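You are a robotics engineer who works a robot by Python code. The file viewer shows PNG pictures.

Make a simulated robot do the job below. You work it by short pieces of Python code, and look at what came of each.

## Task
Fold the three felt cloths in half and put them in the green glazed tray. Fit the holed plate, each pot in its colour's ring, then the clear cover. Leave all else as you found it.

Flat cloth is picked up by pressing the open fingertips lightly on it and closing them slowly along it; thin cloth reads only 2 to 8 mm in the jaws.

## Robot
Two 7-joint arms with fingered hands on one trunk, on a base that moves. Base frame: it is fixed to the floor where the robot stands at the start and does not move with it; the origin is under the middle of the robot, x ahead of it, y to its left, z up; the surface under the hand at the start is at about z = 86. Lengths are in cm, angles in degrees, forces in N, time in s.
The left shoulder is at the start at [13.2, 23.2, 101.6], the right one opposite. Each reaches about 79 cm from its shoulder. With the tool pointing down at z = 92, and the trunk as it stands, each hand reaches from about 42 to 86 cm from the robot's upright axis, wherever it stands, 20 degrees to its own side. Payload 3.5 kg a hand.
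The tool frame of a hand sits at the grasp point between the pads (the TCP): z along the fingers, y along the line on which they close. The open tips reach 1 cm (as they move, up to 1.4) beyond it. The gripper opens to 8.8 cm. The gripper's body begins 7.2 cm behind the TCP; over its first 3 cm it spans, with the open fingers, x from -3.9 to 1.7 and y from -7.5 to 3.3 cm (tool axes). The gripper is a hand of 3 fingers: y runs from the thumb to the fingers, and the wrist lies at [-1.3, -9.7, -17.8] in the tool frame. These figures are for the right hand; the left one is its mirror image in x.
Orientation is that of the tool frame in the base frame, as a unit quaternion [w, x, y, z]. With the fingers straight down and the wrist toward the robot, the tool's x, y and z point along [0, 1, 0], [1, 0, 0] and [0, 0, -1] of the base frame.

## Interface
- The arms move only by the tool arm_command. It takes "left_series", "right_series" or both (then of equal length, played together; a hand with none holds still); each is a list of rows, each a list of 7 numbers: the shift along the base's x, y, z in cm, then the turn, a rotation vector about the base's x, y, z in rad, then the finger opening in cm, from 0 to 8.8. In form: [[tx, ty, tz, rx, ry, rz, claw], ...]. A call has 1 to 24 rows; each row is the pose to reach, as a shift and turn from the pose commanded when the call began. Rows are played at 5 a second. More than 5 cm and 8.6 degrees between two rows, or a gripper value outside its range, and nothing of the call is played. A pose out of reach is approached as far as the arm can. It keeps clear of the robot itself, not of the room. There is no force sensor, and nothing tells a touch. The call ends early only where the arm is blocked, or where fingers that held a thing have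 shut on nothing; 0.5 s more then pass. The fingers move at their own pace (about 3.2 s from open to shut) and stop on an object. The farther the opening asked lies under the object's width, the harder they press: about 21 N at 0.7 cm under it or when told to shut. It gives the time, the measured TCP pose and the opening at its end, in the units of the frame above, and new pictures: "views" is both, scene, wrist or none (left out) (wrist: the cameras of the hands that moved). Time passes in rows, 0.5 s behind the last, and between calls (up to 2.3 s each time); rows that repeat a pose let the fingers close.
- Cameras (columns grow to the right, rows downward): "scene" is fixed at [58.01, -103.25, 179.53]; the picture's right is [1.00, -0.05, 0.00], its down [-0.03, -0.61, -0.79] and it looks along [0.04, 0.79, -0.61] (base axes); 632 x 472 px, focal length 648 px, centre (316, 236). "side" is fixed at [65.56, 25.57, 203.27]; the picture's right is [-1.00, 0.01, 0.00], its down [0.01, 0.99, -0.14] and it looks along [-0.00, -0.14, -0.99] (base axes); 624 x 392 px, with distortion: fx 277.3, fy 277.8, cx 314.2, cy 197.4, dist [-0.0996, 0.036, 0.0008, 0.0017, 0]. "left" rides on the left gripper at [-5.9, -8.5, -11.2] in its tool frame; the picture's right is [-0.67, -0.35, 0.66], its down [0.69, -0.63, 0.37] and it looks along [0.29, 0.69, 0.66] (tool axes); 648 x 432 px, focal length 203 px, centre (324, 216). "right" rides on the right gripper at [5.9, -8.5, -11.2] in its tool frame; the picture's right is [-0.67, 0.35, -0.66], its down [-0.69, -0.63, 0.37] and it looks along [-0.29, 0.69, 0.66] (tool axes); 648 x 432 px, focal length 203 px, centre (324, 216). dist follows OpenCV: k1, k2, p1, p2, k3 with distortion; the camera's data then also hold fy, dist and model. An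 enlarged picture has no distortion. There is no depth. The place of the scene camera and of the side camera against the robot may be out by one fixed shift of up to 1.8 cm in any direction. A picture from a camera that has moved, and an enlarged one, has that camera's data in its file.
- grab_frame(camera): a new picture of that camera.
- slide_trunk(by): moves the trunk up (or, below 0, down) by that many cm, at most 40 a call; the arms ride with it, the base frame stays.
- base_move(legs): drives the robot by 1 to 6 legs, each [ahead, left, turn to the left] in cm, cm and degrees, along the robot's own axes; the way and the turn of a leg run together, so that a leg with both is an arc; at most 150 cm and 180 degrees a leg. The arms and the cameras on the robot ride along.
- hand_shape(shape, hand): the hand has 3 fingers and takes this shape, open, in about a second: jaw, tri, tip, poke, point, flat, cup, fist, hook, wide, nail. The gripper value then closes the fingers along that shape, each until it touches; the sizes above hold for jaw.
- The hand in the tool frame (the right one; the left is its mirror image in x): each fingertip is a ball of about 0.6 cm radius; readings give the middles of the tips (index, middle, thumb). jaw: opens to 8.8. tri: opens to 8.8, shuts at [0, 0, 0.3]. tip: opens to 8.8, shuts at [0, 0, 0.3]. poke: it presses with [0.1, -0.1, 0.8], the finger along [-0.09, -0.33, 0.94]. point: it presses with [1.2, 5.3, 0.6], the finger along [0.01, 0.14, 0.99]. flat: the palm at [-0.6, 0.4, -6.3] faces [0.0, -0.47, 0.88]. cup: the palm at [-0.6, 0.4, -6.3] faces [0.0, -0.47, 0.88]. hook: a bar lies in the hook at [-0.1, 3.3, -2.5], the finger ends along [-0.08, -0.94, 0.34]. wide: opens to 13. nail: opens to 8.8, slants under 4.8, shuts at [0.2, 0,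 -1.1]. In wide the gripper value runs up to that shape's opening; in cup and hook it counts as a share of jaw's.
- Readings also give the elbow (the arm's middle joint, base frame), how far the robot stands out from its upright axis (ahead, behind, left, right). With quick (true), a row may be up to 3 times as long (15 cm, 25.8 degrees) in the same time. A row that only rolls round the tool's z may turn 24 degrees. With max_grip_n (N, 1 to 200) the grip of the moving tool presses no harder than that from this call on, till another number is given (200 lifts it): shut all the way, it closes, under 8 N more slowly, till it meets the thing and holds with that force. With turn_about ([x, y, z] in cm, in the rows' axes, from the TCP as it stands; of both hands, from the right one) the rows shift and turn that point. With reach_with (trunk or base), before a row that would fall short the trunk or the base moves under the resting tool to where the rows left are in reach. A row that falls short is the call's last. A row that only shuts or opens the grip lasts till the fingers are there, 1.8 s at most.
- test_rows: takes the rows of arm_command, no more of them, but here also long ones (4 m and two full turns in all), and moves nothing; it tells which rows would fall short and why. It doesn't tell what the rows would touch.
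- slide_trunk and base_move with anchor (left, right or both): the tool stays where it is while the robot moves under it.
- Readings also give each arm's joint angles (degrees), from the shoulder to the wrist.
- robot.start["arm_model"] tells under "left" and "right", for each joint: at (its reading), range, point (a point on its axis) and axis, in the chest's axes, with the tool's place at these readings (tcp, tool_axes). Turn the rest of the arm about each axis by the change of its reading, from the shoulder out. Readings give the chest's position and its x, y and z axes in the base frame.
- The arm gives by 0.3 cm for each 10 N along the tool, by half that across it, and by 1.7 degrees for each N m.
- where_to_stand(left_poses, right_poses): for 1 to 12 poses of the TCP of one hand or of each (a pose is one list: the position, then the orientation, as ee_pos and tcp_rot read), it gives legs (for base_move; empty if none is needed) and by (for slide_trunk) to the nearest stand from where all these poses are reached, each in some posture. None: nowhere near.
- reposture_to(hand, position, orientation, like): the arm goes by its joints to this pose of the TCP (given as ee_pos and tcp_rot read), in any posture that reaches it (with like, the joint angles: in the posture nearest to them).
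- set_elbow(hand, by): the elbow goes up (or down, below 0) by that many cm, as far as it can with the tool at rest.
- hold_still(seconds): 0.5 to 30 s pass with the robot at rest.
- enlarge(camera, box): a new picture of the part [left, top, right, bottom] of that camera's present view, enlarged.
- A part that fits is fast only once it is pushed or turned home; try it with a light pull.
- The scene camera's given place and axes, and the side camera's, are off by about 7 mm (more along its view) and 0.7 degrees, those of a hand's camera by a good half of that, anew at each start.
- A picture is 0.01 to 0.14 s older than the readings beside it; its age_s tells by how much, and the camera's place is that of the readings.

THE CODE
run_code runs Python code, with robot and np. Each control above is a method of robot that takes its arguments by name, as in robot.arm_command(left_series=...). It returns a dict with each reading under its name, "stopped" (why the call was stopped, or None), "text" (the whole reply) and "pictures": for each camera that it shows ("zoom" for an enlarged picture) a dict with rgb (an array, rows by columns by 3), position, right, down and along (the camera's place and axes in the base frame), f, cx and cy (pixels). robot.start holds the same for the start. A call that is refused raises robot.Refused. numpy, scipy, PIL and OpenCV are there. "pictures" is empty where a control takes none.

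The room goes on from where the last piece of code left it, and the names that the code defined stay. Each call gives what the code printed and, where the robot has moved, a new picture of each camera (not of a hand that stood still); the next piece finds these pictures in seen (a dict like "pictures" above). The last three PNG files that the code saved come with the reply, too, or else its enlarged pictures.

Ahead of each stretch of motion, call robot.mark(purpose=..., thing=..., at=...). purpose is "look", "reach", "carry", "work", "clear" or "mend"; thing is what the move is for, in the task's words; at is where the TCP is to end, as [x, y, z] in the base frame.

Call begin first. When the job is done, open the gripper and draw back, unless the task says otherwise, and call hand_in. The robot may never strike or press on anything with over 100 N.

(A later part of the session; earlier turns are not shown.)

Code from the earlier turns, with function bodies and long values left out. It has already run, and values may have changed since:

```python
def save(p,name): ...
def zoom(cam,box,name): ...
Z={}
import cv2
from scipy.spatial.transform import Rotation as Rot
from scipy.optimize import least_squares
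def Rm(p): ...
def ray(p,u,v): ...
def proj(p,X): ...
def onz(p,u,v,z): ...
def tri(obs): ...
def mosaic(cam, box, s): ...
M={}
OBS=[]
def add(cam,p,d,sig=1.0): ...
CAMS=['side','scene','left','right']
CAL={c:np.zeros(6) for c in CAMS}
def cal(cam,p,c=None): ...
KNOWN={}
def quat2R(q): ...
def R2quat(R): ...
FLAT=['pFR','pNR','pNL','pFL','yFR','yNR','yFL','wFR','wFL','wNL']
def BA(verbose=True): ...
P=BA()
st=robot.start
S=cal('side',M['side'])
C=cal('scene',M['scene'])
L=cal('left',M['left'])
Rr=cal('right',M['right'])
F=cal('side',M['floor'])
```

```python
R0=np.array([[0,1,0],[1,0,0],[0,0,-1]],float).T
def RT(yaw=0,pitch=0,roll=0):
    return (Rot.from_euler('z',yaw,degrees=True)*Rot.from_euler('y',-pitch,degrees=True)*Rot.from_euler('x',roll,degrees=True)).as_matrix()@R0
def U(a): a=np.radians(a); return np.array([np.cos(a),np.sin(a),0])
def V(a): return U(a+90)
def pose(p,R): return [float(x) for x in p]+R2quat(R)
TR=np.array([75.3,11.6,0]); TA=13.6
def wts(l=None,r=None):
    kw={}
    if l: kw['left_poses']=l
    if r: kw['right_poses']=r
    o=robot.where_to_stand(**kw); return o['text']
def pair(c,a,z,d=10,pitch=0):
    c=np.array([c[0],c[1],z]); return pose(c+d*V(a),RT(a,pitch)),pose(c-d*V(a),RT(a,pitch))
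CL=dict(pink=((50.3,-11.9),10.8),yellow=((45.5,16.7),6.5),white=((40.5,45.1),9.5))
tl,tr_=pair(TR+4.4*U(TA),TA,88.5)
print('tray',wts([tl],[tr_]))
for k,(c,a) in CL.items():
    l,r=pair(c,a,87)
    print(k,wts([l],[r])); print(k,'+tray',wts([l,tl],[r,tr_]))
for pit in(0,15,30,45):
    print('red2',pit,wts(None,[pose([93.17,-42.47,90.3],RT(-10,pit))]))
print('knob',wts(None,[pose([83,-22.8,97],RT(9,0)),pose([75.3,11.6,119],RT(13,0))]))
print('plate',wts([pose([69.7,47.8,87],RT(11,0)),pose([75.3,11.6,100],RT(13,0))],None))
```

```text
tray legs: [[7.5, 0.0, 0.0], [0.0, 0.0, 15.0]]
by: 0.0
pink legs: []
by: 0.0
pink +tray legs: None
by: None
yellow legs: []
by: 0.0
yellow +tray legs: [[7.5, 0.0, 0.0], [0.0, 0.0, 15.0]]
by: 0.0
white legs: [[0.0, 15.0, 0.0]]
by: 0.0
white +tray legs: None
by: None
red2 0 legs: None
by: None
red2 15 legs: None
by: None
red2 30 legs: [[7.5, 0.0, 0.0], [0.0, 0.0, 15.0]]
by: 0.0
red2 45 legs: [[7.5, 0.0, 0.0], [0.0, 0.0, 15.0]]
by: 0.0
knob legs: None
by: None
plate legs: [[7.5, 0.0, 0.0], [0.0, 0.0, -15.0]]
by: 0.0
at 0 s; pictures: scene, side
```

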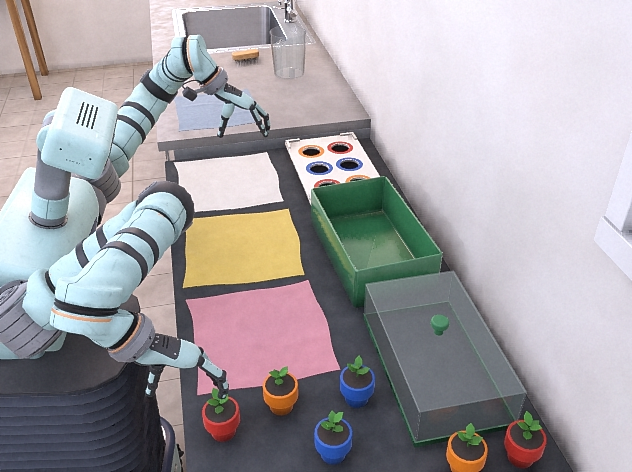

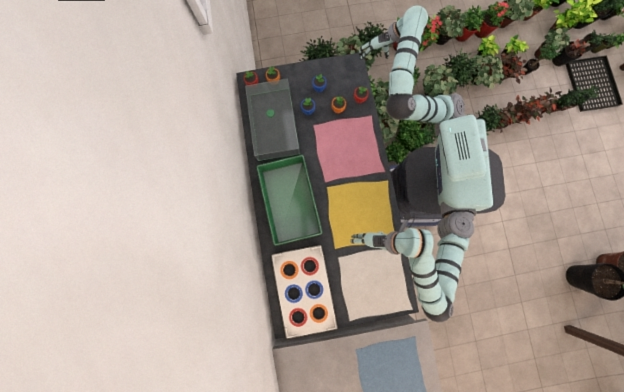

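```python
AM=robot.start['arm_model']
def rotm(ax,a):
    x,y,z=ax; c,s=np.cos(a),np.sin(a); t=1-c
    return np.array([[t*x*x+c,t*x*y-s*z,t*x*z+s*y],[t*x*y+s*z,t*y*y+c,t*y*z-s*x],[t*x*z-s*y,t*y*z+s*x,t*z*z+c]])
_A={h:dict(at=np.array(AM[h]['at']),pt=np.array(AM[h]['point']),ax=np.array([np.array(a)/np.linalg.norm(a) for a in AM[h]['axis']]),tcp=np.array(AM[h]['tcp']),R=Rot.from_matrix(np.array(AM[h]['tool_axes']).T).as_matrix(),rg=np.array(AM[h]['range'])) for h in AM}
def fk(h,q):
    a=_A[h]; R=np.eye(3); t=np.zeros(3); pts=[]; axs=[]
    for i in range(7):
        pts.append(R@a['pt'][i]+t); axs.append(R@a['ax'][i])
        Ri=rotm(a['ax'][i],np.radians(q[i]-a['at'][i])); ti=a['pt'][i]-Ri@a['pt'][i]
        t=R@ti+t; R=R@Ri
    return R@a['tcp']+t,R@a['R'],np.array(pts),np.array(axs)
CH0=(np.array(st['chest position']),np.array(st['chest axes']).T)
def chest(bx,by,hd,ch=CH0):
    Rz=Rot.from_euler('z',hd,degrees=True).as_matrix(); return (np.array([bx,by,0])+Rz@ch[0],Rz@ch[1])
def ik(h,p,R,ch,q0,it=60,margin=3):
    pc=ch[1].T@(np.array(p,float)-ch[0]); Rc=ch[1].T@R; q=np.array(q0,float); rg=_A[h]['rg']
    for k in range(it):
        t,Rt,pts,axs=fk(h,q)
        e=np.concatenate([pc-t,20*Rot.from_matrix(Rc@Rt.T).as_rotvec()])
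        if np.linalg.norm(e)<0.02: break
        J=np.concatenate([np.cross(axs,t-pts),20*axs],1).T
        act=np.ones(7)
        for _ in range(2):
            Jw=J*act; dq=np.degrees(Jw.T@np.linalg.solve(Jw@Jw.T+2.0*np.eye(6),e))
            bad=((q>=rg[:,1]-margin-1e-6)&(dq>0))|((q<=rg[:,0]+margin+1e-6)&(dq<0))
            if not bad.any(): break
            act[bad]=0
        dq*=min(1,15/max(np.abs(dq).max(),1e-9))
        q=np.clip(q+dq,rg[:,0]+margin,rg[:,1]-margin)
    t,Rt,pts,axs=fk(h,q)
    return q,np.linalg.norm(e),pts@ch[1].T+ch[0]
for h in('left','right'):
    t,R,pts,_=fk(h,st[h+'_joint angles']); print(h,CH0[1]@t+CH0[0],(pts@CH0[1].T+CH0[0]).round(1).tolist())
    print(' in tool',((pts-t)@R).round(1)[3:].tolist())
    q=np.array(st[h+'_joint angles']);q[3]=2
    best=max(np.linalg.norm(fk(h,[q[0],q[1],q[2],e,w,0,0])[2][5]-fk(h,q)[2][1]) for e in range(2,40,2) for w in range(-160,160,20)); print('max shoulder-j6',best)
def rows_to(h,cur,targets):
    p0=np.array(cur[0]);R0_=cur[1]
    return [[*map(float,np.array(p)-p0),*map(float,Rot.from_matrix(R@R0_.T).as_rotvec()),float(g)] for p,R,g in targets]
CUR={h:(np.array(st[h+'_ee_pos']),quat2R(st[h+'_tcp_rot'])) for h in('left','right')}
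c,a=CL['pink']
o=robot.test_rows(left_series=rows_to('left',CUR['left'],[(np.r_[c,87]+10*V(a),RT(a),5)]),right_series=rows_to('right',CUR['right'],[(np.r_[c,87]-10*V(a),RT(a),5)]))
print(o)
o=robot.test_rows(right_series=rows_to('right',CUR['right'],[([93.17,-42.47,90.3],RT(-10,30),5)]))
print(o['text'])
o=robot.test_rows(right_series=rows_to('right',CUR['right'],[([83,-22.8,97],RT(9,0),5)]))
print(o['text'])
```

```text
left [ 47.3   26.3  110.25] [[10.6, 17.3, 99.7], [13.2, 23.2, 101.6], [16.5, 31.2, 104.2], [25.9, 48.5, 112.2], [30.7, 43.0, 118.4], [37.5, 27.5, 128.0], [40.9, 27.6, 123.6]]
 in tool [[22.3, -21.4, -2.1], [16.7, -16.5, -8.2], [1.3, -9.7, -17.8], [1.3, -6.4, -13.4]]
max shoulder-j6 58.99802959954758
right [ 41.74 -42.56 106.33] [[10.6, -17.3, 99.7], [12.8, -23.0, 102.5], [20.0, -20.1, 107.2], [37.1, -16.0, 119.1], [37.0, -25.2, 122.0], [32.0, -43.8, 124.1], [35.3, -43.8, 119.7]]
 in tool [[26.6, -4.5, -12.8], [17.4, -4.7, -15.7], [-1.3, -9.7, -17.8], [-1.3, -6.4, -13.4]]
max shoulder-j6 58.98542711074064
{'stopped': None, 'text': "right hand would fall short: row 1 (row 1: the arm would meet the robot's body; short by 26.0 cm and 9.0 degrees; another posture of the arm reaches the last pose; with reach_with the robot looks for a place from which the rows are in reach)\nleft fingertips at the last pose, as now bent (base frame): [[53.2, -1.7, 87.0], [53.0, -0.3, 86.9], [43.4, -3.1, 87.1]]\nright fingertips at the last pose, as now bent (base frame): [[56.8, -20.4, 86.9], [57.1, -21.7, 86.8], [47.1, -22.7, 87.0]]", 'right hand would fall short': "row 1 (row 1: the arm would meet the robot's body; short by 26.0 cm and 9.0 degrees; another posture of the arm reaches the last pose; with reach_with the robot looks for a place from which the rows are in reach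)", 'left fingertips at the last pose, as now bent (base frame)': [[53.2, -1.7, 87.0], [53.0, -0.3, 86.9], [43.4, -3.1, 87.1]], 'right fingertips at the last pose, as now bent (base frame)': [[56.8, -20.4, 86.9], [57.1, -21.7, 86.8], [47.1, -22.7, 87.0]], 'pictures': {}}
right hand would fall short: row 1 (row 1: the arm is stretched; short by 7.6 cm and 5.0 degrees; no clear posture reaches the last pose from here; it does with the base 20.0 cm ahead and 0.0 to the left; with reach_with the robot looks for a place from which the rows are in reach)
right fingertips at the last pose, as now bent (base frame): [[97.4, -42.8, 92.7], [97.3, -44.2, 92.7], [88.8, -41.8, 87.8]]
right hand would fall short: row 1 (row 1: the arm is stretched; short by 3.4 cm and 1.0 degrees; no clear posture reaches the last pose from here; it does with the base 10.0 cm ahead and 0.0 to the left; it does with the tool turned by [5.0, -30.0, 0.0] degrees about the base axes; with reach_with the robot looks for a place from which the rows are in reach)
right fingertips at the last pose, as now bent (base frame): [[87.6, -21.6, 96.9], [88.0, -23.0, 96.8], [77.9, -23.6, 97.0]]
at 0 s; pictures: scene, side
```

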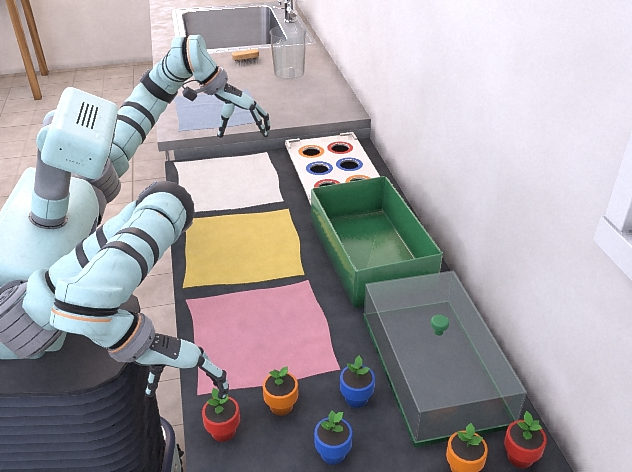

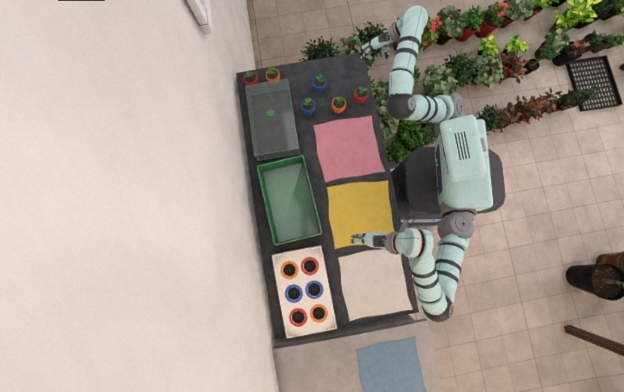

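```python
rng=np.random.default_rng(0)
def sols(h,p,R,ch,n=40):
    out=[];rg=_A[h]['rg']
    for i in range(n):
        q,e,pts=ik(h,p,R,ch,rng.uniform(rg[:,0],rg[:,1]),it=80)
        if e<0.1: out.append((q,pts))
    out.sort(key=lambda s:(np.sign(s[0][5]),s[1][3][2]))
    return out
def show(h,p,R,ch,n=40):
    ss=sols(h,p,R,ch,n); print(h,np.round(p,1),len(ss))
    last=None
    for q,pts in ss:
        if last is None or np.abs(q-last).max()>18: print('   ',q.round(0),'elbow',pts[3].round(0)); last=q
c,a=CL['pink']
show('left',np.r_[c,87]+10*V(a),RT(a),CH0)
show('right',np.r_[c,87]-10*V(a),RT(a),CH0)
ch=chest(5,8,10)
show('left',np.r_[TR[:2],88.5]+4.4*U(TA)+10*V(TA),RT(TA),ch)
show('right',np.r_[TR[:2],88.5]+4.4*U(TA)-10*V(TA),RT(TA),ch)
```

```text
left [48.4 -2.1 87. ] 6
    [ 101.   30.  -62.  115.  118. -153.  169.] elbow [43. 25. 99.]
    [ 166.   22. -130.  114.  109.  -52.  137.] elbow [ 30.  15. 126.]
    [  99.   28.  -59.  115.  161.  160. -148.] elbow [43. 25. 98.]
    [ 119.   36.  -81.  115. -153.  119. -106.] elbow [ 43.  26. 109.]
    [ 145.   34. -109.  115. -122.   83.  -81.] elbow [ 37.  22. 120.]
right [ 52.2 -21.7  87. ] 23
    [  54.   38.   -0.  128.  107. -154.   94.] elbow [ 32. -38.  82.]
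    [  60.   68.  -21.  128.   96. -110.   85.] elbow [ 30. -48.  93.]
    [-63. 130.  86. 121.  88. -65.  79.] elbow [ 26. -47. 110.]
    [ 121.   90. -100.  130.   85.  -65.   84.] elbow [ 27. -48. 111.]
    [ 143.   86. -125.  130.   82.  -55.   85.] elbow [ 27. -46. 116.]
    [-15. 144.  29. 123.  89. -36.  80.] elbow [ 25. -41. 120.]
    [  75.   82.  -43.  129. -140.   89. -149.] elbow [ 29. -49. 101.]
    [ -63.  130.   86.  121. -127.   65. -136.] elbow [ 26. -47. 110.]
    [ -37.  133.   57.  122. -119.   54. -129.] elbow [ 25. -46. 114.]
    [ 156.   80. -143.  129. -125.   44. -115.] elbow [ 27. -44. 119.]
left [77.2 22.4 88.5] 17
    [  95.   -6.   14.   52.   15. -107.   54.] elbow [42. 26. 93.]
    [  97.   14.  -27.   53.   55. -106.   74.] elbow [44. 34. 96.]
    [137. -17. 135.  53. -94. -56.  15.] elbow [ 39.  17. 108.]
    [122.  29. -96.  54. 102. -73.  81.] elbow [ 43.  37. 108.]
    [ 139.  -15.  140.   53. -100.  -54.   15.] elbow [ 39.  18. 109.]
    [ 140.   18. -144.   53.  144.  -47.   64.] elbow [ 41.  30. 114.]
    [ 95.  -6.  15.  52. 126. 106. 166.] elbow [42. 26. 93.]
    [ 109.   26.  -66.   53. -149.   90. -151.] elbow [ 44.  37. 103.]
    [ 119.   29.  -90.   54. -125.   76. -141.] elbow [ 43.  37. 107.]
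    [137. -17. 135.  53.  56.  56. 165.] elbow [ 39.  17. 108.]
    [ 139.   18. -143.   53.  -62.   47. -139.] elbow [ 41.  30. 114.]
right [81.9  2.9 88.5] 21
    [  84.   17.    8.   65.   44. -113.   42.] elbow [50. -8. 91.]
    [  92.   -2.   43.   65.    9. -108.   18.] elbow [48.  0. 92.]
    [ 89.  40. -33.  65.  75. -97.  57.] elbow [ 52. -17.  96.]
    [105. -10.  71.  66. -18. -96.   0.] elbow [46.  5. 97.]
    [ 93.  45. -44.  65.  81. -91.  58.] elbow [ 52. -18.  98.]
    [ 125.   51. -111.   66.  111.  -53.   54.] elbow [ 50. -17. 112.]
    [138.   1. 143.  65. -84. -52. -27.] elbow [ 45.   4. 112.]
    [ 138.   41. -144.   65.  141.  -34.   37.] elbow [ 49. -12. 116.]
    [ 84.  22.  -1.  65. 161. 111. 155.] elbow [ 51. -11.  91.]
    [ 92.  -2.  44.  65. 120. 108. 129.] elbow [48.  0. 92.]
    [  98.   49.  -57.   66. -142.   84. -169.] elbow [ 52. -19. 101.]
    [119. -11. 100.  66.  92.  80. 120.] elbow [ 45.   7. 102.]
    [ 120.   53. -101.   66. -105.   58. -155.] elbow [ 51. -18. 110.]
    [138.   1. 142.  65.  69.  53. 125.] elbow [ 45.   4. 112.]
    [ 135.   45. -134.   65.  -71.   40. -156.] elbow [ 49. -14. 115.]
at 0 s; pictures: none, as the robot has not moved
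```

```python
def w1(l=None,r=None): return wts(l,r).replace('\n',' ')
for pit in(0,10,20):
    print('knob',pit,w1(None,[pose([83,-22.8,97],RT(9,pit))]))
    print('cover on',pit,w1(None,[pose([75.3,11.6,119],RT(13,pit))]))
    print('or2',pit,w1(None,[pose([83.67,-43.77,90.3],RT(-15,pit))]))
    print('red2',pit,w1(None,[pose([93.17,-42.47,90.3],RT(-15,pit))]))
    tl,tr_=pair(TR+4.4*U(TA),TA,88.5,pitch=pit)
    print('tray',pit,w1([tl],[tr_]))
    for k,(c,a) in CL.items():
        l,r=pair(c,a,87); print('  ',k,'+tray',w1([l,tl],[r,tr_]))
for x in(86,89,92,95,98):
    print(x,w1(None,[pose([x,-5,92],RT(10,0))]),'|',w1([pose([x-6,35,92],RT(10,0))],None))
```

```text
knob 0 legs: [[7.5, 0.0, 0.0], [0.0, 0.0, 15.0]] by: 0.0
cover on 0 legs: [[0.0, 15.0, 0.0], [0.0, 0.0, 60.0]] by: 20.0
or2 0 legs: [[7.5, 0.0, 0.0], [0.0, 0.0, 15.0]] by: 0.0
red2 0 legs: None by: None
tray 0 legs: [[7.5, 0.0, 0.0], [0.0, 0.0, 15.0]] by: 0.0
   pink +tray legs: None by: None
   yellow +tray legs: [[7.5, 0.0, 0.0], [0.0, 0.0, 15.0]] by: 0.0
   white +tray legs: None by: None
knob 10 legs: [[7.5, 0.0, 0.0], [0.0, 0.0, 15.0]] by: 0.0
cover on 10 legs: [[0.0, 15.0, 0.0], [0.0, 0.0, 60.0]] by: 10.0
or2 10 legs: [[7.5, 0.0, 0.0], [0.0, 0.0, 15.0]] by: 0.0
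red2 10 legs: None by: None
tray 10 legs: [[7.5, 0.0, 0.0], [0.0, 0.0, 15.0]] by: 0.0
   pink +tray legs: [[7.5, 0.0, 0.0], [0.0, 0.0, 15.0]] by: 10.0
   yellow +tray legs: [[7.5, 0.0, 0.0], [0.0, 0.0, 15.0]] by: 0.0
   white +tray legs: None by: None
knob 20 legs: [[7.5, 0.0, 0.0], [0.0, 0.0, 15.0]] by: 0.0
cover on 20 legs: [[0.0, 15.0, 0.0], [0.0, 0.0, 30.0]] by: 10.0
or2 20 legs: [[7.5, 0.0, 0.0], [0.0, 0.0, 15.0]] by: 0.0
red2 20 legs: None by: None
tray 20 legs: [[7.5, 0.0, 0.0], [0.0, 0.0, 15.0]] by: 0.0
   pink +tray legs: [[7.5, 0.0, 0.0], [0.0, 0.0, 15.0]] by: 10.0
   yellow +tray legs: [[7.5, 0.0, 0.0], [0.0, 0.0, 15.0]] by: 0.0
   white +tray legs: [[0.0, 15.0, 0.0]] by: 0.0
86 legs: [[7.5, 0.0, 0.0], [0.0, 0.0, 15.0]] by: 0.0 | legs: [[7.5, 0.0, 0.0], [0.0, 0.0, -15.0]] by: 0.0
89 legs: [[7.5, 0.0, 0.0], [0.0, 0.0, 15.0]] by: 0.0 | legs: [[15.0, 0.0, 0.0], [0.0, 0.0, -30.0]] by: 10.0
92 legs: None by: None | legs: [[15.0, 0.0, 0.0], [0.0, 0.0, -30.0]] by: 10.0
95 legs: None by: None | legs: [[15.0, 0.0, 0.0], [0.0, 0.0, -30.0]] by: 10.0
98 legs: None by: None | legs: [[15.0, 0.0, 0.0], [0.0, 0.0, -30.0]] by: 10.0
at 0 s; pictures: scene, side
```

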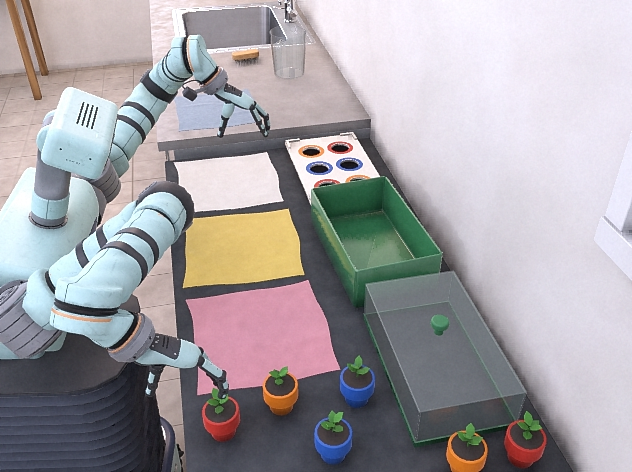

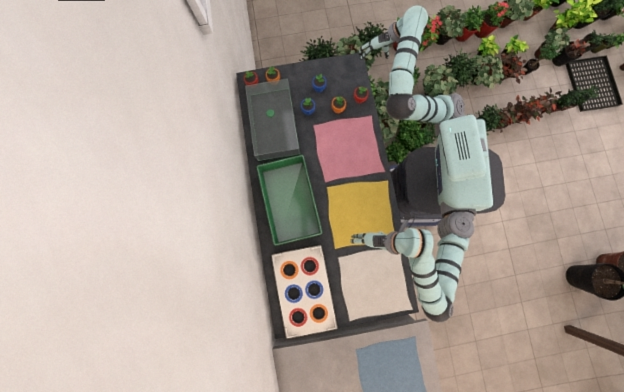

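```python
ST=dict(robot.start)
def cur(h): return np.array(ST[h+'_ee_pos'],float),quat2R(ST[h+'_tcp_rot'])
MY=np.diag([1,-1,1.]); MX=np.diag([-1,1,1.])
def rel(stand,tg,mirror=False):
    bx,by,hd=stand; Rz=Rot.from_euler('z',hd,degrees=True).as_matrix()
    nx,ny,nh=ST['robot x, y, heading']; Rn=Rot.from_euler('z',nh,degrees=True).as_matrix()
    out=[]
    for p,R,g in tg:
        p2=Rz.T@(np.array(p,float)-[bx,by,0]); R2=Rz.T@R
        if mirror: p2=MY@p2; R2=MY@R2@MX
        out.append((Rn@p2+[nx,ny,0],Rn@R2,g))
    return out
def short(o): 
    t=[l for l in o['text'].split('\n') if 'fingertips at' not in l]; return ' | '.join(t).replace('with reach_with the robot looks for a place from which the rows are in reach','')
def tst(h,tg): return short(robot.test_rows(**{h+'_series':rows_to(h,cur(h),tg)}))
def clothpath(k,s,d=10,pit=10):
    c,a=CL[k]; c=np.r_[c,0]
    return [(c+s*d*V(a)+[0,0,97],RT(a),5),(c+s*d*V(a)+[0,0,87],RT(a),5),(c+s*d*V(a)+[0,0,100]+3*U(a),RT(a,10),5),(TR-9*U(TA)+s*d*V(TA)+[0,0,109],RT(TA,20),5),(TR+0*U(TA)+s*d*V(TA)+[0,0,99],RT(TA,15),5),(TR+4.4*U(TA)+s*d*V(TA)+[0,0,88.5],RT(TA,pit),5)]
for stand in[(0,0,0),(0,0,8),(2,0,5),(3,0,3),(4,0,10)]:
    for k in('pink','yellow'):
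        print(stand,k,'L',tst('left',rel(stand,clothpath(k,1)))[:170])
        print(stand,k,'R',tst('left',rel(stand,clothpath(k,-1),True))[:170])
```

```text
(0, 0, 0) pink L every row is in reach
(0, 0, 0) pink R left hand would fall short: row 6 (row 6: the arm is stretched; short by 4.2 cm and 2.0 degrees; the last pose is in reach with the trunk moved by -5.0 cm; )
(0, 0, 0) yellow L left hand would fall short: row 2 (row 2: joint 4 at its end (1 is at the shoulder); short by 1.3 cm and 0.0 degrees; another posture of the arm reaches the last pose; )
(0, 0, 0) yellow R left hand would fall short: row 6 (row 6: the arm is stretched; short by 4.2 cm and 2.0 degrees; the last pose is in reach with the trunk moved by -5.0 cm; )
(0, 0, 8) pink L left hand would fall short: row 1, 3 (row 1: the arm would meet the other arm; short by 1.5 cm and 0.0 degrees; another posture of the arm reaches the last pose; )
(0, 0, 8) pink R every row is in reach
(0, 0, 8) yellow L every row is in reach
(0, 0, 8) yellow R every row is in reach
(2, 0, 5) pink L every row is in reach
(2, 0, 5) pink R every row is in reach
(2, 0, 5) yellow L left hand would fall short: row 2 (row 2: joint 4 at its end (1 is at the shoulder); short by 3.5 cm and 0.0 degrees; another posture of the arm reaches the last pose; )
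(2, 0, 5) yellow R every row is in reach
(3, 0, 3) pink L every row is in reach
(3, 0, 3) pink R every row is in reach
(3, 0, 3) yellow L left hand would fall short: row 2, 3 (row 2: joint 4 at its end (1 is at the shoulder); short by 7.5 cm and 0.0 degrees; another posture of the arm reaches the last pose;
(3, 0, 3) yellow R every row is in reach
(4, 0, 10) pink L left hand would fall short: row 1, 3, 4 (row 1: the arm would meet the other arm; short by 2.7 cm and 0.0 degrees; another posture of the arm reaches the last pose; )
(4, 0, 10) pink R every row is in reach
(4, 0, 10) yellow L left hand would fall short: row 2 (row 2: joint 4, 6 at its end (1 is at the shoulder); short by 2.6 cm and 0.0 degrees; another posture of the arm reaches the last pose;
(4, 0, 10) yellow R every row is in reach
at 0 s; pictures: scene, side
```

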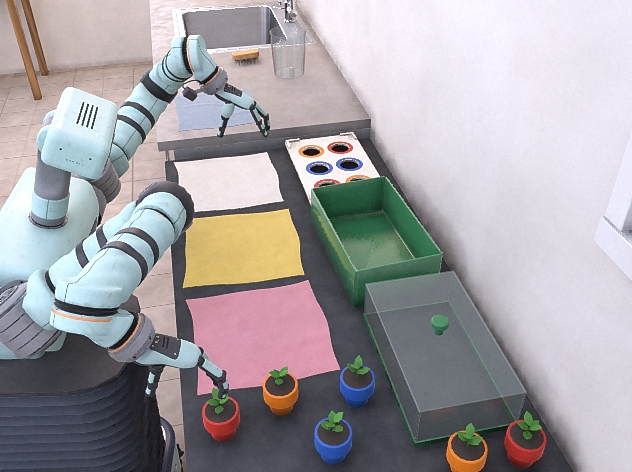

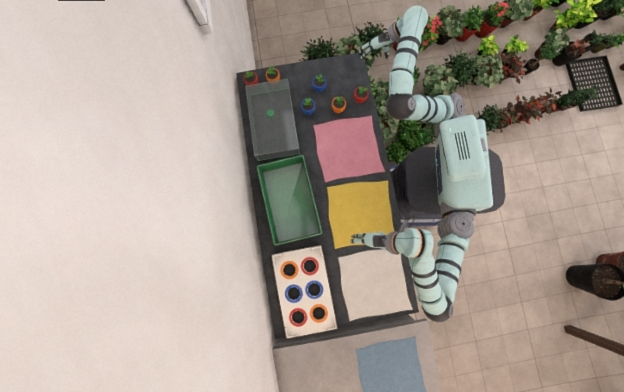

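```python
def mid(k):
    FR,FL=P[k+'FR'],P[k+'FL']
    NR=P.get(k+'NR'); NL=P.get(k+'NL')
    if NR is None: NR=NL+FR-FL
    if NL is None: NL=NR+FL-FR
    a=(FR+NR)/2;b=(FL+NL)/2; d=b-a
    return ((a+b)/2)[:2],float(np.degrees(np.arctan2(-d[0],d[1])))
CL=dict(pink=mid('p'),yellow=mid('y'),white=mid('w')); print(CL)
ch=chest(0,0,9)
c,a=CL['pink']; pr=np.r_[c,104]-10*V(a)
q0=np.array(st['right_joint angles'])
for seed in([121,90,-100,130,85,-65,84],[90,80,-60,128,90,-85,84],[70,70,-25,128,96,-110,85]):
    q,e,pts=ik('right',pr,RT(a),ch,seed); print(q.round(0),e,pts[3])
    for t in np.linspace(0,1,9):
        tc,R,pp,_=fk('right',q0+(q-q0)*t); print('    tcp',(ch[1]@tc+ch[0]).round(0),'elbow',(ch[1]@pp[3]+ch[0]).round(0),'wrist',(ch[1]@pp[5]+ch[0]).round(0))
```

```text
{'pink': (array([ 50.34, -11.89]), 10.968748597934518), 'yellow': (array([45.46, 16.67]), 6.795467622105449), 'white': (array([40.53, 45.16]), 9.818877696626458)}
[143. 105. -91. 123. 124. -95.  76.] 0.006945616921348789 [ 26.9  -46.97 113.06]
    tcp [ 48. -36. 106.] elbow [ 39. -10. 119.] wrist [ 38. -38. 124.]
    tcp [ 45. -46. 120.] elbow [ 39. -15. 121.] wrist [ 28. -40. 130.]
    tcp [ 34. -49. 135.] elbow [ 39. -21. 122.] wrist [ 18. -37. 133.]
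    tcp [ 25. -42. 148.] elbow [ 38. -26. 123.] wrist [ 13. -31. 136.]
    tcp [ 24. -28. 153.] elbow [ 37. -31. 122.] wrist [ 13. -23. 137.]
    tcp [ 33. -16. 150.] elbow [ 35. -35. 121.] wrist [ 18. -17. 136.]
    tcp [ 47. -13. 138.] elbow [ 33. -39. 119.] wrist [ 27. -16. 134.]
    tcp [ 54. -17. 121.] elbow [ 30. -43. 117.] wrist [ 36. -18. 130.]
    tcp [ 52. -22. 104.] elbow [ 27. -47. 113.] wrist [ 43. -25. 122.]
[ 106.  103.  -50.  122.  127. -101.   79.] 0.00852237566951054 [ 28.27 -47.09 111.16]
    tcp [ 48. -36. 106.] elbow [ 39. -10. 119.] wrist [ 38. -38. 124.]
    tcp [ 47. -45. 116.] elbow [ 41. -16. 119.] wrist [ 31. -41. 127.]
    tcp [ 41. -51. 128.] elbow [ 42. -21. 118.] wrist [ 24. -40. 130.]
    tcp [ 35. -48. 140.] elbow [ 42. -27. 117.] wrist [ 20. -36. 133.]
    tcp [ 34. -37. 148.] elbow [ 41. -32. 116.] wrist [ 20. -30. 135.]
    tcp [ 41. -25. 146.] elbow [ 39. -37. 114.] wrist [ 23. -25. 135.]
    tcp [ 50. -18. 135.] elbow [ 36. -41. 113.] wrist [ 30. -21. 133.]
    tcp [ 55. -18. 119.] elbow [ 33. -44. 112.] wrist [ 37. -21. 128.]
    tcp [ 52. -22. 104.] elbow [ 28. -47. 111.] wrist [ 43. -25. 122.]
[  79.   94.  -16.  120.  130. -117.   87.] 0.007056270194003342 [ 31.57 -46.64 106.99]
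    tcp [ 48. -36. 106.] elbow [ 39. -10. 119.] wrist [ 38. -38. 124.]
    tcp [ 49. -44. 112.] elbow [ 42. -15. 117.] wrist [ 34. -42. 125.]
    tcp [ 46. -51. 121.] elbow [ 44. -21. 115.] wrist [ 29. -42. 127.]
    tcp [ 43. -51. 131.] elbow [ 45. -26. 112.] wrist [ 26. -40. 130.]
    tcp [ 43. -44. 138.] elbow [ 44. -32. 110.] wrist [ 26. -36. 132.]
    tcp [ 47. -34. 139.] elbow [ 42. -36. 108.] wrist [ 28. -31. 132.]
    tcp [ 52. -25. 131.] elbow [ 39. -41. 107.] wrist [ 32. -27. 131.]
    tcp [ 55. -21. 118.] elbow [ 35. -44. 106.] wrist [ 38. -25. 128.]
    tcp [ 52. -22. 104.] elbow [ 32. -47. 107.] wrist [ 43. -25. 122.]
at 0 s; pictures: none, as the robot has not moved
```

```python
def upd(o,pr=True):
    for k,v in o.items():
        if k not in('pictures',): ST[k]=v
    if pr:
        print('t',o.get('clock'),'stopped',o.get('stopped'),'base',ST['robot x, y, heading'],'chest',ST['chest position'])
        for h in('left','right'):
            print(' ',h,ST[h+'_ee_pos'],'ypr',ypr(cur(h)[1]).round(1),'g',ST[h+'_gripper_width'],'elbow',ST[h+'_elbow'],'q',ST[h+'_joint angles'])
        extra=[l for l in o['text'].split('\n') if not any(l.startswith(s) for s in('left_','right_','clock','trunk travel','robot x','stands out','chest'))]
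        if extra: print('  ',extra)
    return o
def ypr(R):
    e=Rot.from_matrix(R@R0.T).as_euler('ZYX',degrees=True); return np.array([e[0],-e[1],e[2]])
c,a=CL['pink']; pr=np.r_[c,103]-10*V(a)
robot.mark(purpose='reach',thing='pink felt cloth',at=[float(x) for x in np.r_[c,87]-10*V(a)])
o=upd(robot.base_move(legs=[[0,0,9]]))
try:
    o=upd(robot.reposture_to(hand='right',position=[float(x) for x in pr],orientation=R2quat(RT(a)),like=[85,92,-28,122,125,-112,85]))
except robot.Refused as e: print('refused',e)
```

```text
t 0.9 stopped None base [-0.26, -0.25, 9.1] chest [7.07, 1.41, 100.8]
  left [42.94, 33.75, 109.91] ypr [ 9.2 -0.1 -0.2] g 8.78 elbow [17.9, 52.0, 112.3] q [114.0, 91.0, -43.6, 115.5, 139.7, -125.3, 98.1]
  right [48.3, -35.09, 106.11] ypr [ 9.1 -0.1 -0.2] g 8.78 elbow [39.2, -9.9, 119.1] q [143.9, 12.3, 85.5, 117.1, -44.9, -131.1, -50.6]
t 5.8 stopped None base [-0.26, -0.25, 9.1] chest [7.1, 1.11, 100.86]
  left [43.04, 33.44, 109.97] ypr [ 9.2 -0.1 -0.1] g 8.78 elbow [17.9, 52.0, 112.3] q [113.7, 90.9, -43.4, 115.5, 139.6, -125.3, 98.1]
  right [52.27, -21.64, 102.89] ypr [11.1 -0.2  0. ] g 8.78 elbow [29.2, -47.3, 109.1] q [83.7, 100.1, -26.0, 122.7, 127.2, -106.1, 82.2]
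at 6 s; pictures: scene, right, left, side
```

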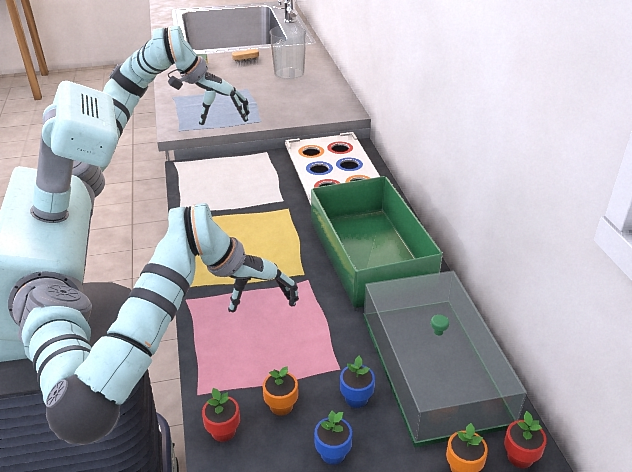

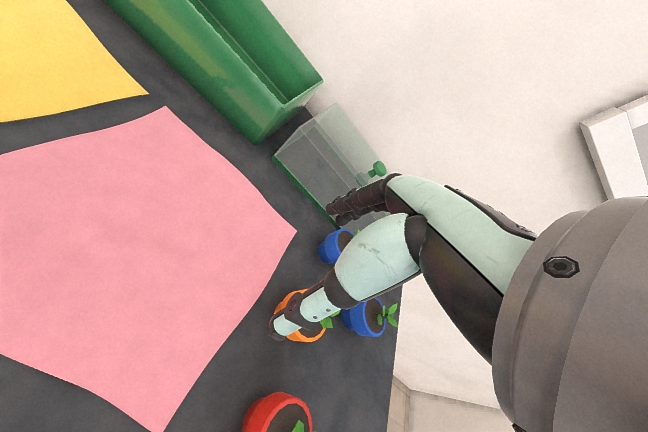

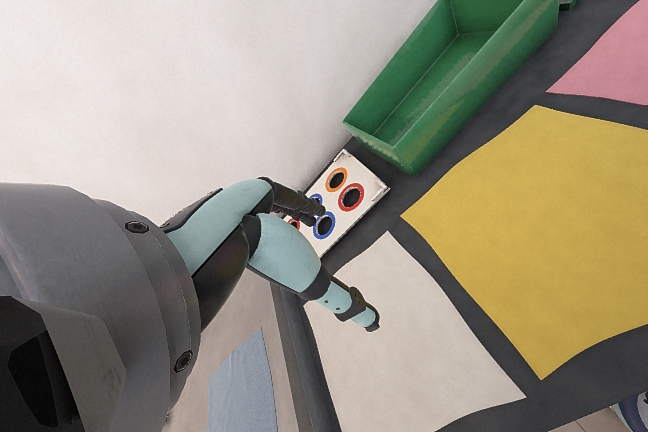

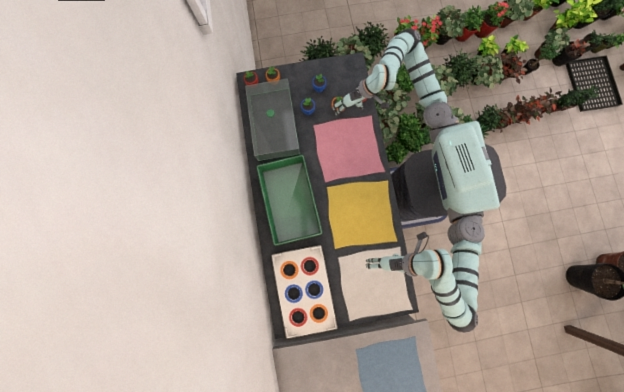

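```python
BASEP=robot.start['pictures']
def live(cam): return robot.grab_frame(camera=cam)['pictures'][cam]
def zoom_at(cam,u,v,s=6):
    H,W=BASEP[cam]['rgb'].shape[:2]; tw,th=W/s,H/s
    x0=int(np.clip(u-tw/2,0,W-tw-1)); y0=int(np.clip(v-th/2,0,H-th-1))
    return robot.enlarge(camera=cam,box=[x0,y0,int(x0+tw),int(y0+th)])['pictures']['zoom']
def corner_obs(cam,name,centre,p=None):
    p=p or live(cam); u,v=proj(cal(cam,p),P[name])[0]; H,W=p['rgb'].shape[:2]
    if not(4<u<W-4 and 4<v<H-4): return None
    z=zoom_at(cam,u,v); zc=cal(cam,z)
    a=proj(zc,P[name])[0]; b=proj(zc,P[name]+0.08*(np.r_[centre,86]-P[name]))[0]
    im=cv2.GaussianBlur(np.asarray(z['rgb']).astype(np.float32),(0,0),1.0); g=im.max(2)
    bi=np.clip(b.astype(int),0,[g.shape[1]-1,g.shape[0]-1]); oi=np.clip((a-(b-a)*0.6).astype(int),0,[g.shape[1]-1,g.shape[0]-1])
    gi,go=g[bi[1],bi[0]],g[oi[1],oi[0]]
    if gi-go<40: return None
    m=(g>(gi+go)/2).astype(np.uint8); n,lab=cv2.connectedComponents(m); vv,uu=np.nonzero(lab==lab[bi[1],bi[0]])
    X=np.array([onz(zc,*(a+e),86) for e in([0,0],[1,0],[0,1])]); d=(P[name]-np.r_[centre,86])[:2]
    gd=(X[1:,:2]-X[0,:2])@d; gd/=np.linalg.norm(gd)
    k=np.hypot(uu-a[0],vv-a[1])<45; uu,vv=uu[k],vv[k]; s=uu*gd[0]+vv*gd[1]; k=s>s.max()-1.0
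    r=np.array([uu[k].mean()+.5,vv[k].mean()+.5])+gd*1.5
    return z,r,r-a
P['yNL']=onz(cal('left',seen['left']),541,379,86); P['wNR']=onz(cal('left',seen['left']),526,398,86); FLAT+=['yNL','wNR']
full=dict(p='pink',y='yellow',w='white')
for cam,names in dict(right=['pFR','pFL','pNR','yFR'],left=['pFL','yFR','yFL','yNL','wFR','wNR'],side=['yNL','wNR'],scene=['yNL','wNR']).items():
    p=live(cam)
    for n in names:
        r=corner_obs(cam,n,CL[full[n[0]]][0],p)
        print(cam,n,None if r is None else r[2])
        if r is not None and np.abs(r[2]).max()<25: OBS.append((cam,r[0],n,r[1][0],r[1][1],2.5))
P=BA()
CL=dict(pink=mid('p'),yellow=mid('y'),white=mid('w')); print(CL)
def tst2(l,r): return short(robot.test_rows(left_series=rows_to('left',cur('left'),l),right_series=rows_to('right',cur('right'),r)))
for k in('pink','yellow'):
    print(k,tst2(clothpath(k,1),clothpath(k,-1)))
```

```text
right pFR [ 3.16 -0.7 ]
right pFL [ 6.5  -2.47]
right pNR None
right yFR [4.83 0.75]
left pFL [-2.51  0.71]
left yFR [-3.82  1.44]
left yFL [-0.23  0.87]
left yNL [-2.07  8.43]
left wFR [-1.75 -0.56]
left wNR [ 3.07 -5.65]
side yNL [2.16 1.11]
side wNR [ 0.07 -1.83]
scene yNL None
scene wNR None
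cost 16.7125320913633 zt 86.01622394413877 shift [-0.19 -0.3  -1.38]
side [ 0.16 -0.13  1.52  0.33  0.13  0.36]
scene [-0.23  1.47  0.9  -0.87  0.34 -0.29]
left [-0.29  0.   -0.51 -0.17  0.02 -0.04]
right [-0.19  0.03  0.31  0.4  -0.27 -0.03]
  big left cFL [-1.93  0.36]
{'pink': (array([ 50.31, -11.79]), 10.839415377536971), 'yellow': (array([45.47, 16.79]), 6.7324997905130175), 'white': (array([40.62, 45.27]), 9.853895127110173)}
pink every row is in reach
yellow every row is in reach
at 6 s; pictures: scene, side, 149_zoom.png, 151_zoom.png, 152_zoom.png
```

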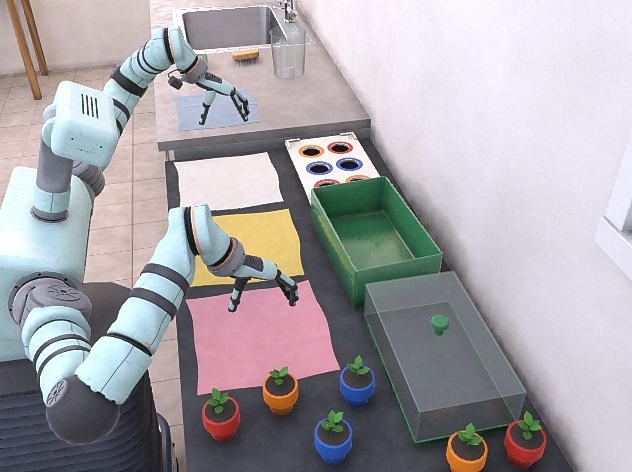

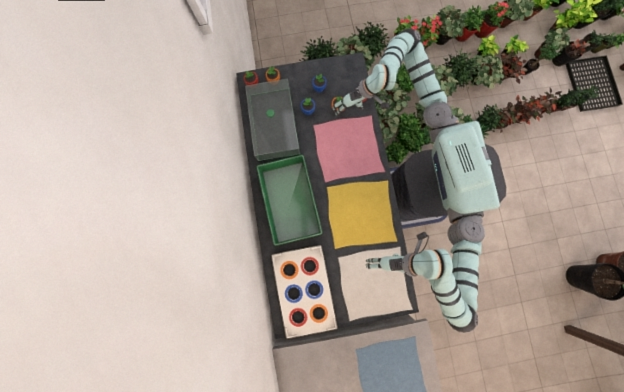

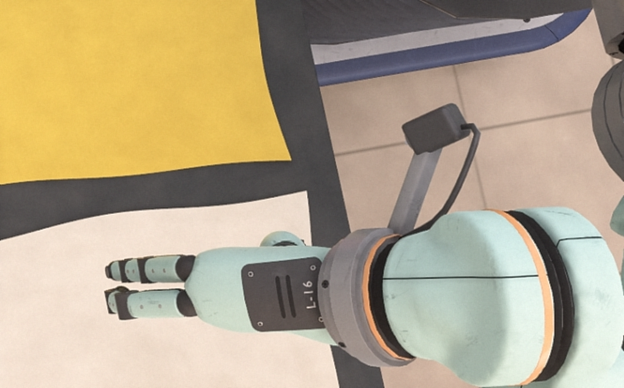

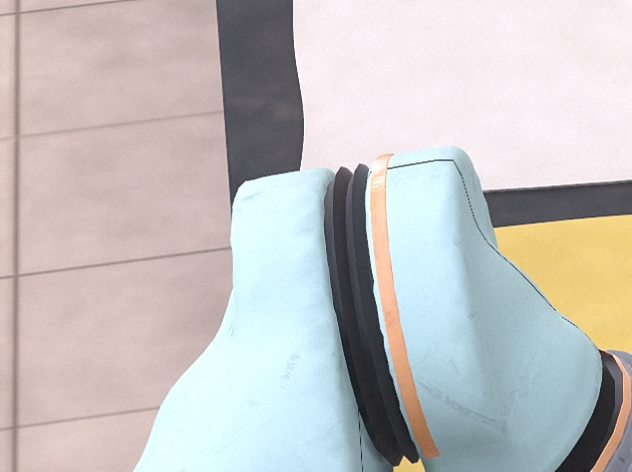

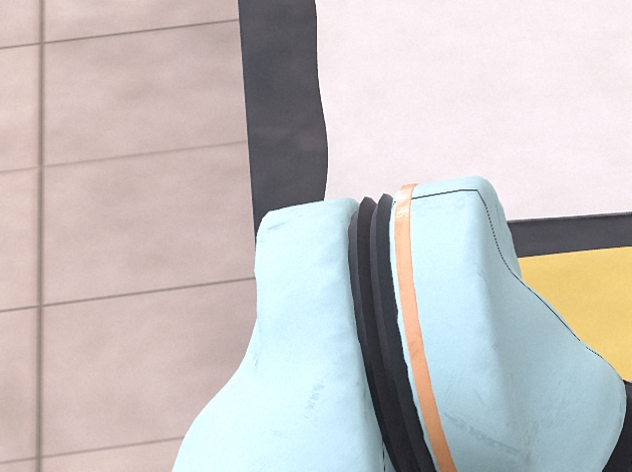

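```python
from scipy.interpolate import PchipInterpolator
CMD={h:[*cur(h),8.8] for h in('left','right')}
def sync(hs=('left','right')):
    for h in hs: CMD[h][0],CMD[h][1]=cur(h)
def plan(W,step=4.0,ang=7.0,n=None):
    # W: hand -> list of (p,R,g); smooth rows through the way points
    hs=list(W); K=len(W[hs[0]]); steps=step if hasattr(step,'__len__') else [step]*K
    Y={}
    for h in hs:
        p0,Rs,g0=CMD[h]; Y[h]=np.array([[0]*6+[g0]]+rows_to(h,(p0,Rs),W[h]))
    ns=[]
    for i in range(K):
        m=max(max(np.linalg.norm(Y[h][i+1,:3]-Y[h][i,:3])/steps[i],np.degrees(np.linalg.norm(Y[h][i+1,3:6]-Y[h][i,3:6]))/ang) for h in hs)
        ns.append(max(1,int(np.ceil(m-1e-6))) if n is None or n[i] is None else n[i])
    for _ in range(20):
        t=np.r_[0,np.cumsum(ns)]; out={}; bad=set()
        for h in hs:
            r=PchipInterpolator(t,Y[h],axis=0)(np.arange(0,t[-1]+1)); d=np.diff(r,axis=0)
            for j in np.nonzero((np.linalg.norm(d[:,:3],axis=1)>4.9)|(np.degrees(np.linalg.norm(d[:,3:6],axis=1))>8.4))[0]: bad.add(int(np.searchsorted(t,j,side='right')-1))
            r[:,6]=np.clip(r[:,6],0,13); out[h]=r[1:]
        if not bad: break
        for b in bad: ns[b]+=1
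    return out
def play(rows,test=True,**kw):
    N=len(next(iter(rows.values()))); assert N<=24,N
    ser={h+'_series':np.round(r,4).tolist() for h,r in rows.items()}
    if test:
        t=short(robot.test_rows(**ser))
        if 'every row is in reach' not in t: print('NOT PLAYED:',t); return None
    o=upd(robot.arm_command(**ser,**kw))
    for h,r in rows.items():
        CMD[h]=[CMD[h][0]+r[-1,:3],Rot.from_rotvec(r[-1,3:6]).as_matrix()@CMD[h][1],float(r[-1,6])]
        print('   ',h,'rows',N,'cmd',CMD[h][0],'err',cur(h)[0]-CMD[h][0],'tips',ST[h+'_fingertips'])
    if o['stopped']: sync(list(rows))
    return o
def go(step=4.0,ang=7.0,n=None,kw={},**W): return play(plan(W,step,ang,n),**kw)
def Zz(z): return np.array([0,0,z],float)
def fl(p): return [round(float(x),2) for x in p]
c,a=CL['pink']; c=np.r_[c,0]
pl,pr=c+10*V(a),c-10*V(a)
robot.mark(purpose='reach',thing='pink felt cloth',at=fl(pl+Zz(87)))
o=go(left=[(pl+8*V(a)+Zz(100),RT(a),6),(pl+Zz(92),RT(a),5.6),(pl+Zz(88.2),RT(a),5.6)],
     right=[(pr+Zz(96),RT(a),6),(pr+Zz(91),RT(a),5.6),(pr+Zz(88.2),RT(a),5.6)],step=[4,3.5,2])
```

```text
t 9.8 stopped None base [-0.26, -0.25, 9.1] chest [7.17, 0.98, 100.8]
  left [48.34, -1.98, 88.34] ypr [10.6 -0.1  0.1] g 5.76 elbow [39.0, 26.3, 107.7] q [119.6, 24.9, -75.5, 105.8, 106.7, -120.7, 147.8]
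  right [52.21, -21.69, 88.24] ypr [10.6  0.2 -0.1] g 5.72 elbow [26.7, -48.6, 108.3] q [60.0, 106.0, -31.9, 136.4, 94.7, -74.5, 81.9]
   ["left joints allow a turn about the tool's z of: [160.0, -40.0]", "right joints allow a turn about the tool's z of: [50.0, -100.0]"]
    left rows 14 cmd [48.43 -1.97 88.2 ] err [-0.09 -0.01  0.14] tips [[-0.47, 3.53, 0.4], [0.95, 3.35, 0.26], [-0.07, -3.57, 0.34]]
    right rows 14 cmd [ 52.19 -21.62  88.2 ] err [ 0.02 -0.07  0.04] tips [[0.43, 3.44, 0.32], [-0.95, 3.37, 0.28], [-0.05, -3.45, 0.25]]
at 10 s; pictures: scene, right, left, side
```

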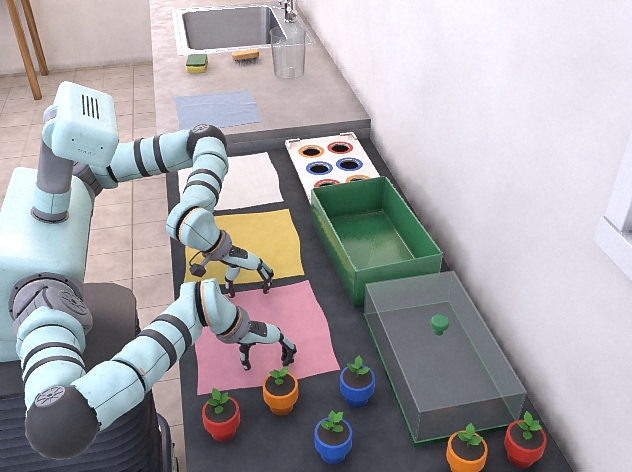

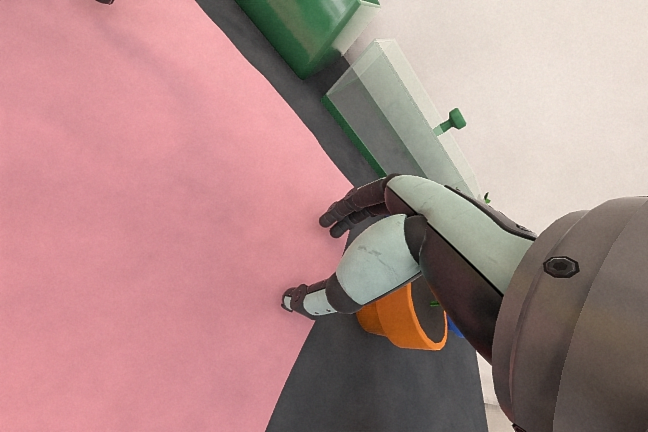

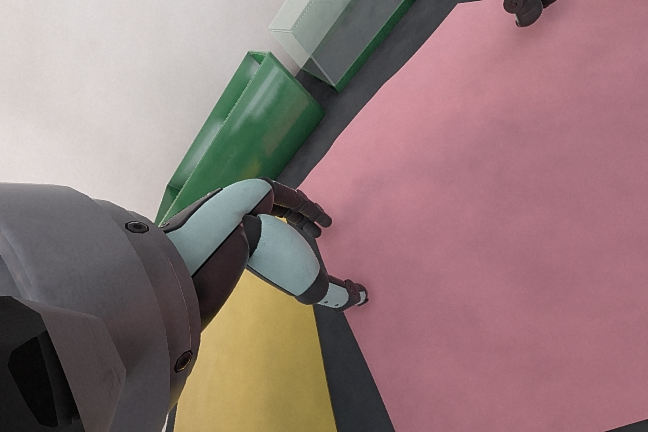

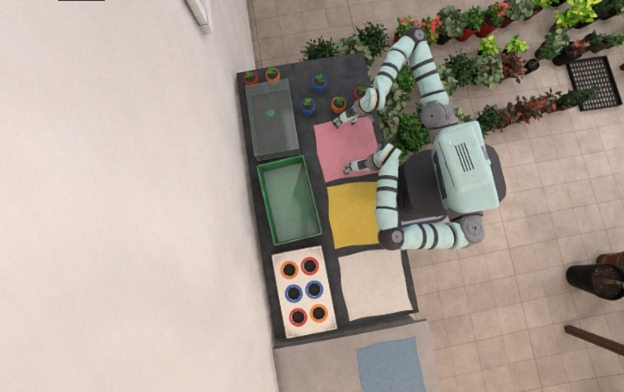

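```python
o=go(left=[(pl+Zz(86.55),RT(a),5.6)],right=[(pr+Zz(86.62),RT(a),5.6)],step=0.6)
u,v=proj(cal('scene',BASEP['scene']),np.r_[c[:2],88])[0]
z=robot.enlarge(camera='scene',box=[190,260,340,385])['pictures']['zoom']; save(z,'z1.png')
```

```text
t 10.9 stopped None base [-0.26, -0.25, 9.1] chest [7.02, 0.99, 100.85]
  left [48.29, -1.96, 87.0] ypr [10.6  0.1  0.1] g 5.72 elbow [39.1, 26.2, 106.9] q [118.1, 24.4, -76.7, 106.2, 104.4, -119.8, 148.1]
  right [52.21, -21.67, 87.05] ypr [10.6  0.3 -0.2] g 5.72 elbow [27.0, -48.6, 107.8] q [58.4, 104.9, -32.9, 136.7, 91.3, -73.7, 82.9]
   ["left joints allow a turn about the tool's z of: [160.0, -40.0]", "right joints allow a turn about the tool's z of: [50.0, -110.0]"]
    left rows 3 cmd [48.43 -1.97 86.55] err [-0.14  0.01  0.45] tips [[-0.47, 3.53, 0.4], [0.95, 3.35, 0.26], [0.0, -3.36, 0.36]]
    right rows 3 cmd [ 52.19 -21.62  86.62] err [ 0.02 -0.05  0.43] tips [[0.43, 3.44, 0.32], [-0.95, 3.37, 0.28], [-0.05, -3.45, 0.25]]
at 11 s; pictures: scene, right, left, side, z1.png
```

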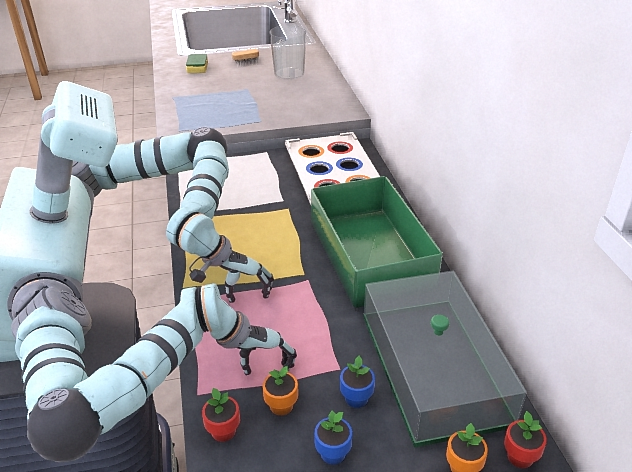

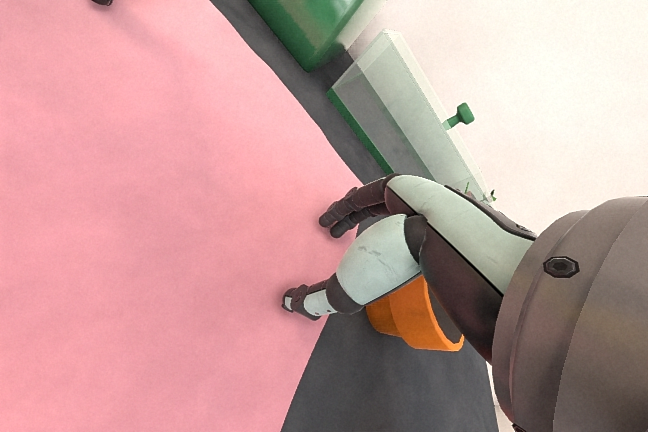

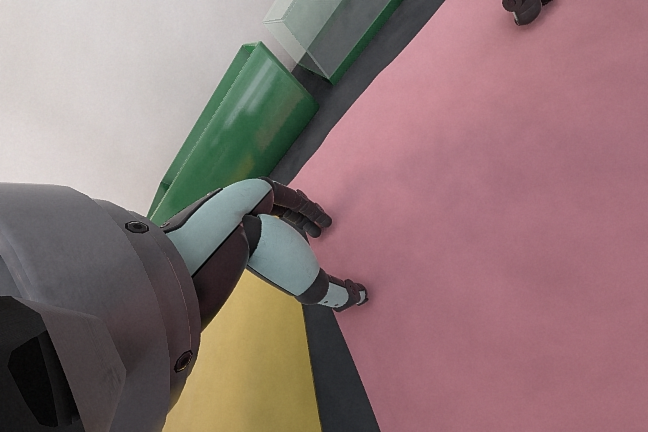

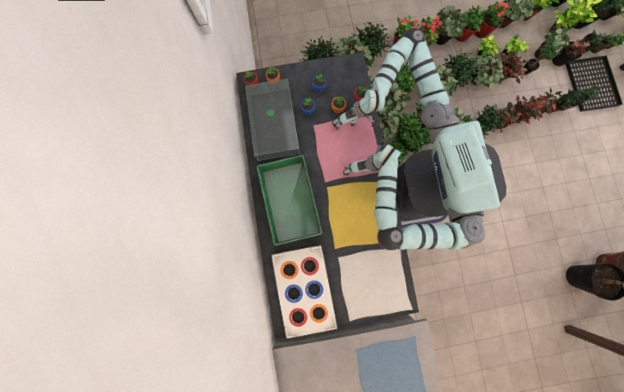

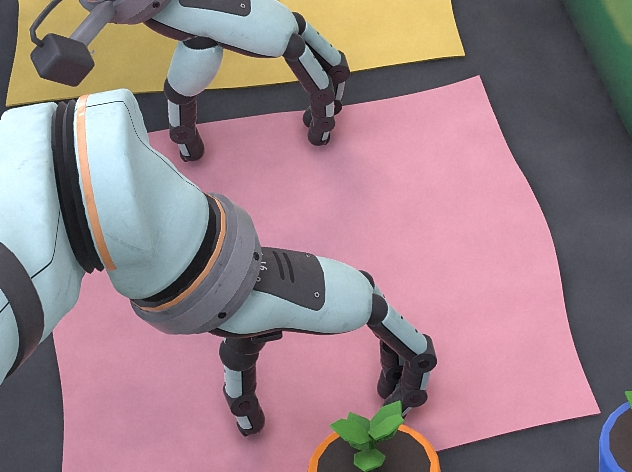

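```python
robot.mark(purpose='work',thing='pink felt cloth',at=fl(pl+Zz(87)))
def pinch(dz={'left':0,'right':0},N=14,**kw):
    rows={}
    for h in dz:
        g=np.r_[np.linspace(CMD[h][2],0,N+1)[1:],0,0]
        r=np.zeros((len(g),7)); r[:,6]=g; r[:,2]=dz[h]; rows[h]=r
    return play(rows,test=False,**kw)
o=pinch({'left':0.12,'right':0.15})
z=robot.enlarge(camera='scene',box=[180,260,350,400])['pictures']['zoom']; save(z,'z1.png')
z=robot.enlarge(camera='side',box=[290,100,410,195])['pictures']['zoom']; save(z,'z2.png')
```

```text
t 17.8 stopped None base [-0.26, -0.25, 9.1] chest [7.09, 1.01, 100.81]
  left [48.32, -1.92, 87.0] ypr [10.6  0.   0.2] g 0.0 elbow [39.1, 26.3, 106.9] q [118.1, 24.5, -76.6, 106.2, 104.6, -119.8, 148.0]
  right [52.16, -21.67, 87.08] ypr [10.6  0.2 -0.1] g 0.72 elbow [26.9, -48.6, 107.91] q [58.4, 105.4, -32.8, 136.8, 91.6, -73.2, 82.7]
   ["left joints allow a turn about the tool's z of: [160.0, -40.0]", "right joints allow a turn about the tool's z of: [50.0, -110.0]"]
    left rows 16 cmd [48.43 -1.97 86.67] err [-0.11  0.05  0.33] tips [[-0.67, -0.03, 0.27], [0.86, -0.09, 0.34], [0.18, 0.5, 0.06]]
    right rows 16 cmd [ 52.19 -21.62  86.77] err [-0.03 -0.05  0.31] tips [[0.11, 0.9, 0.15], [-0.96, 1.03, 0.33], [0.02, -0.28, -0.04]]
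at 18 s; pictures: scene, right, left, side, z1.png, z2.png
```

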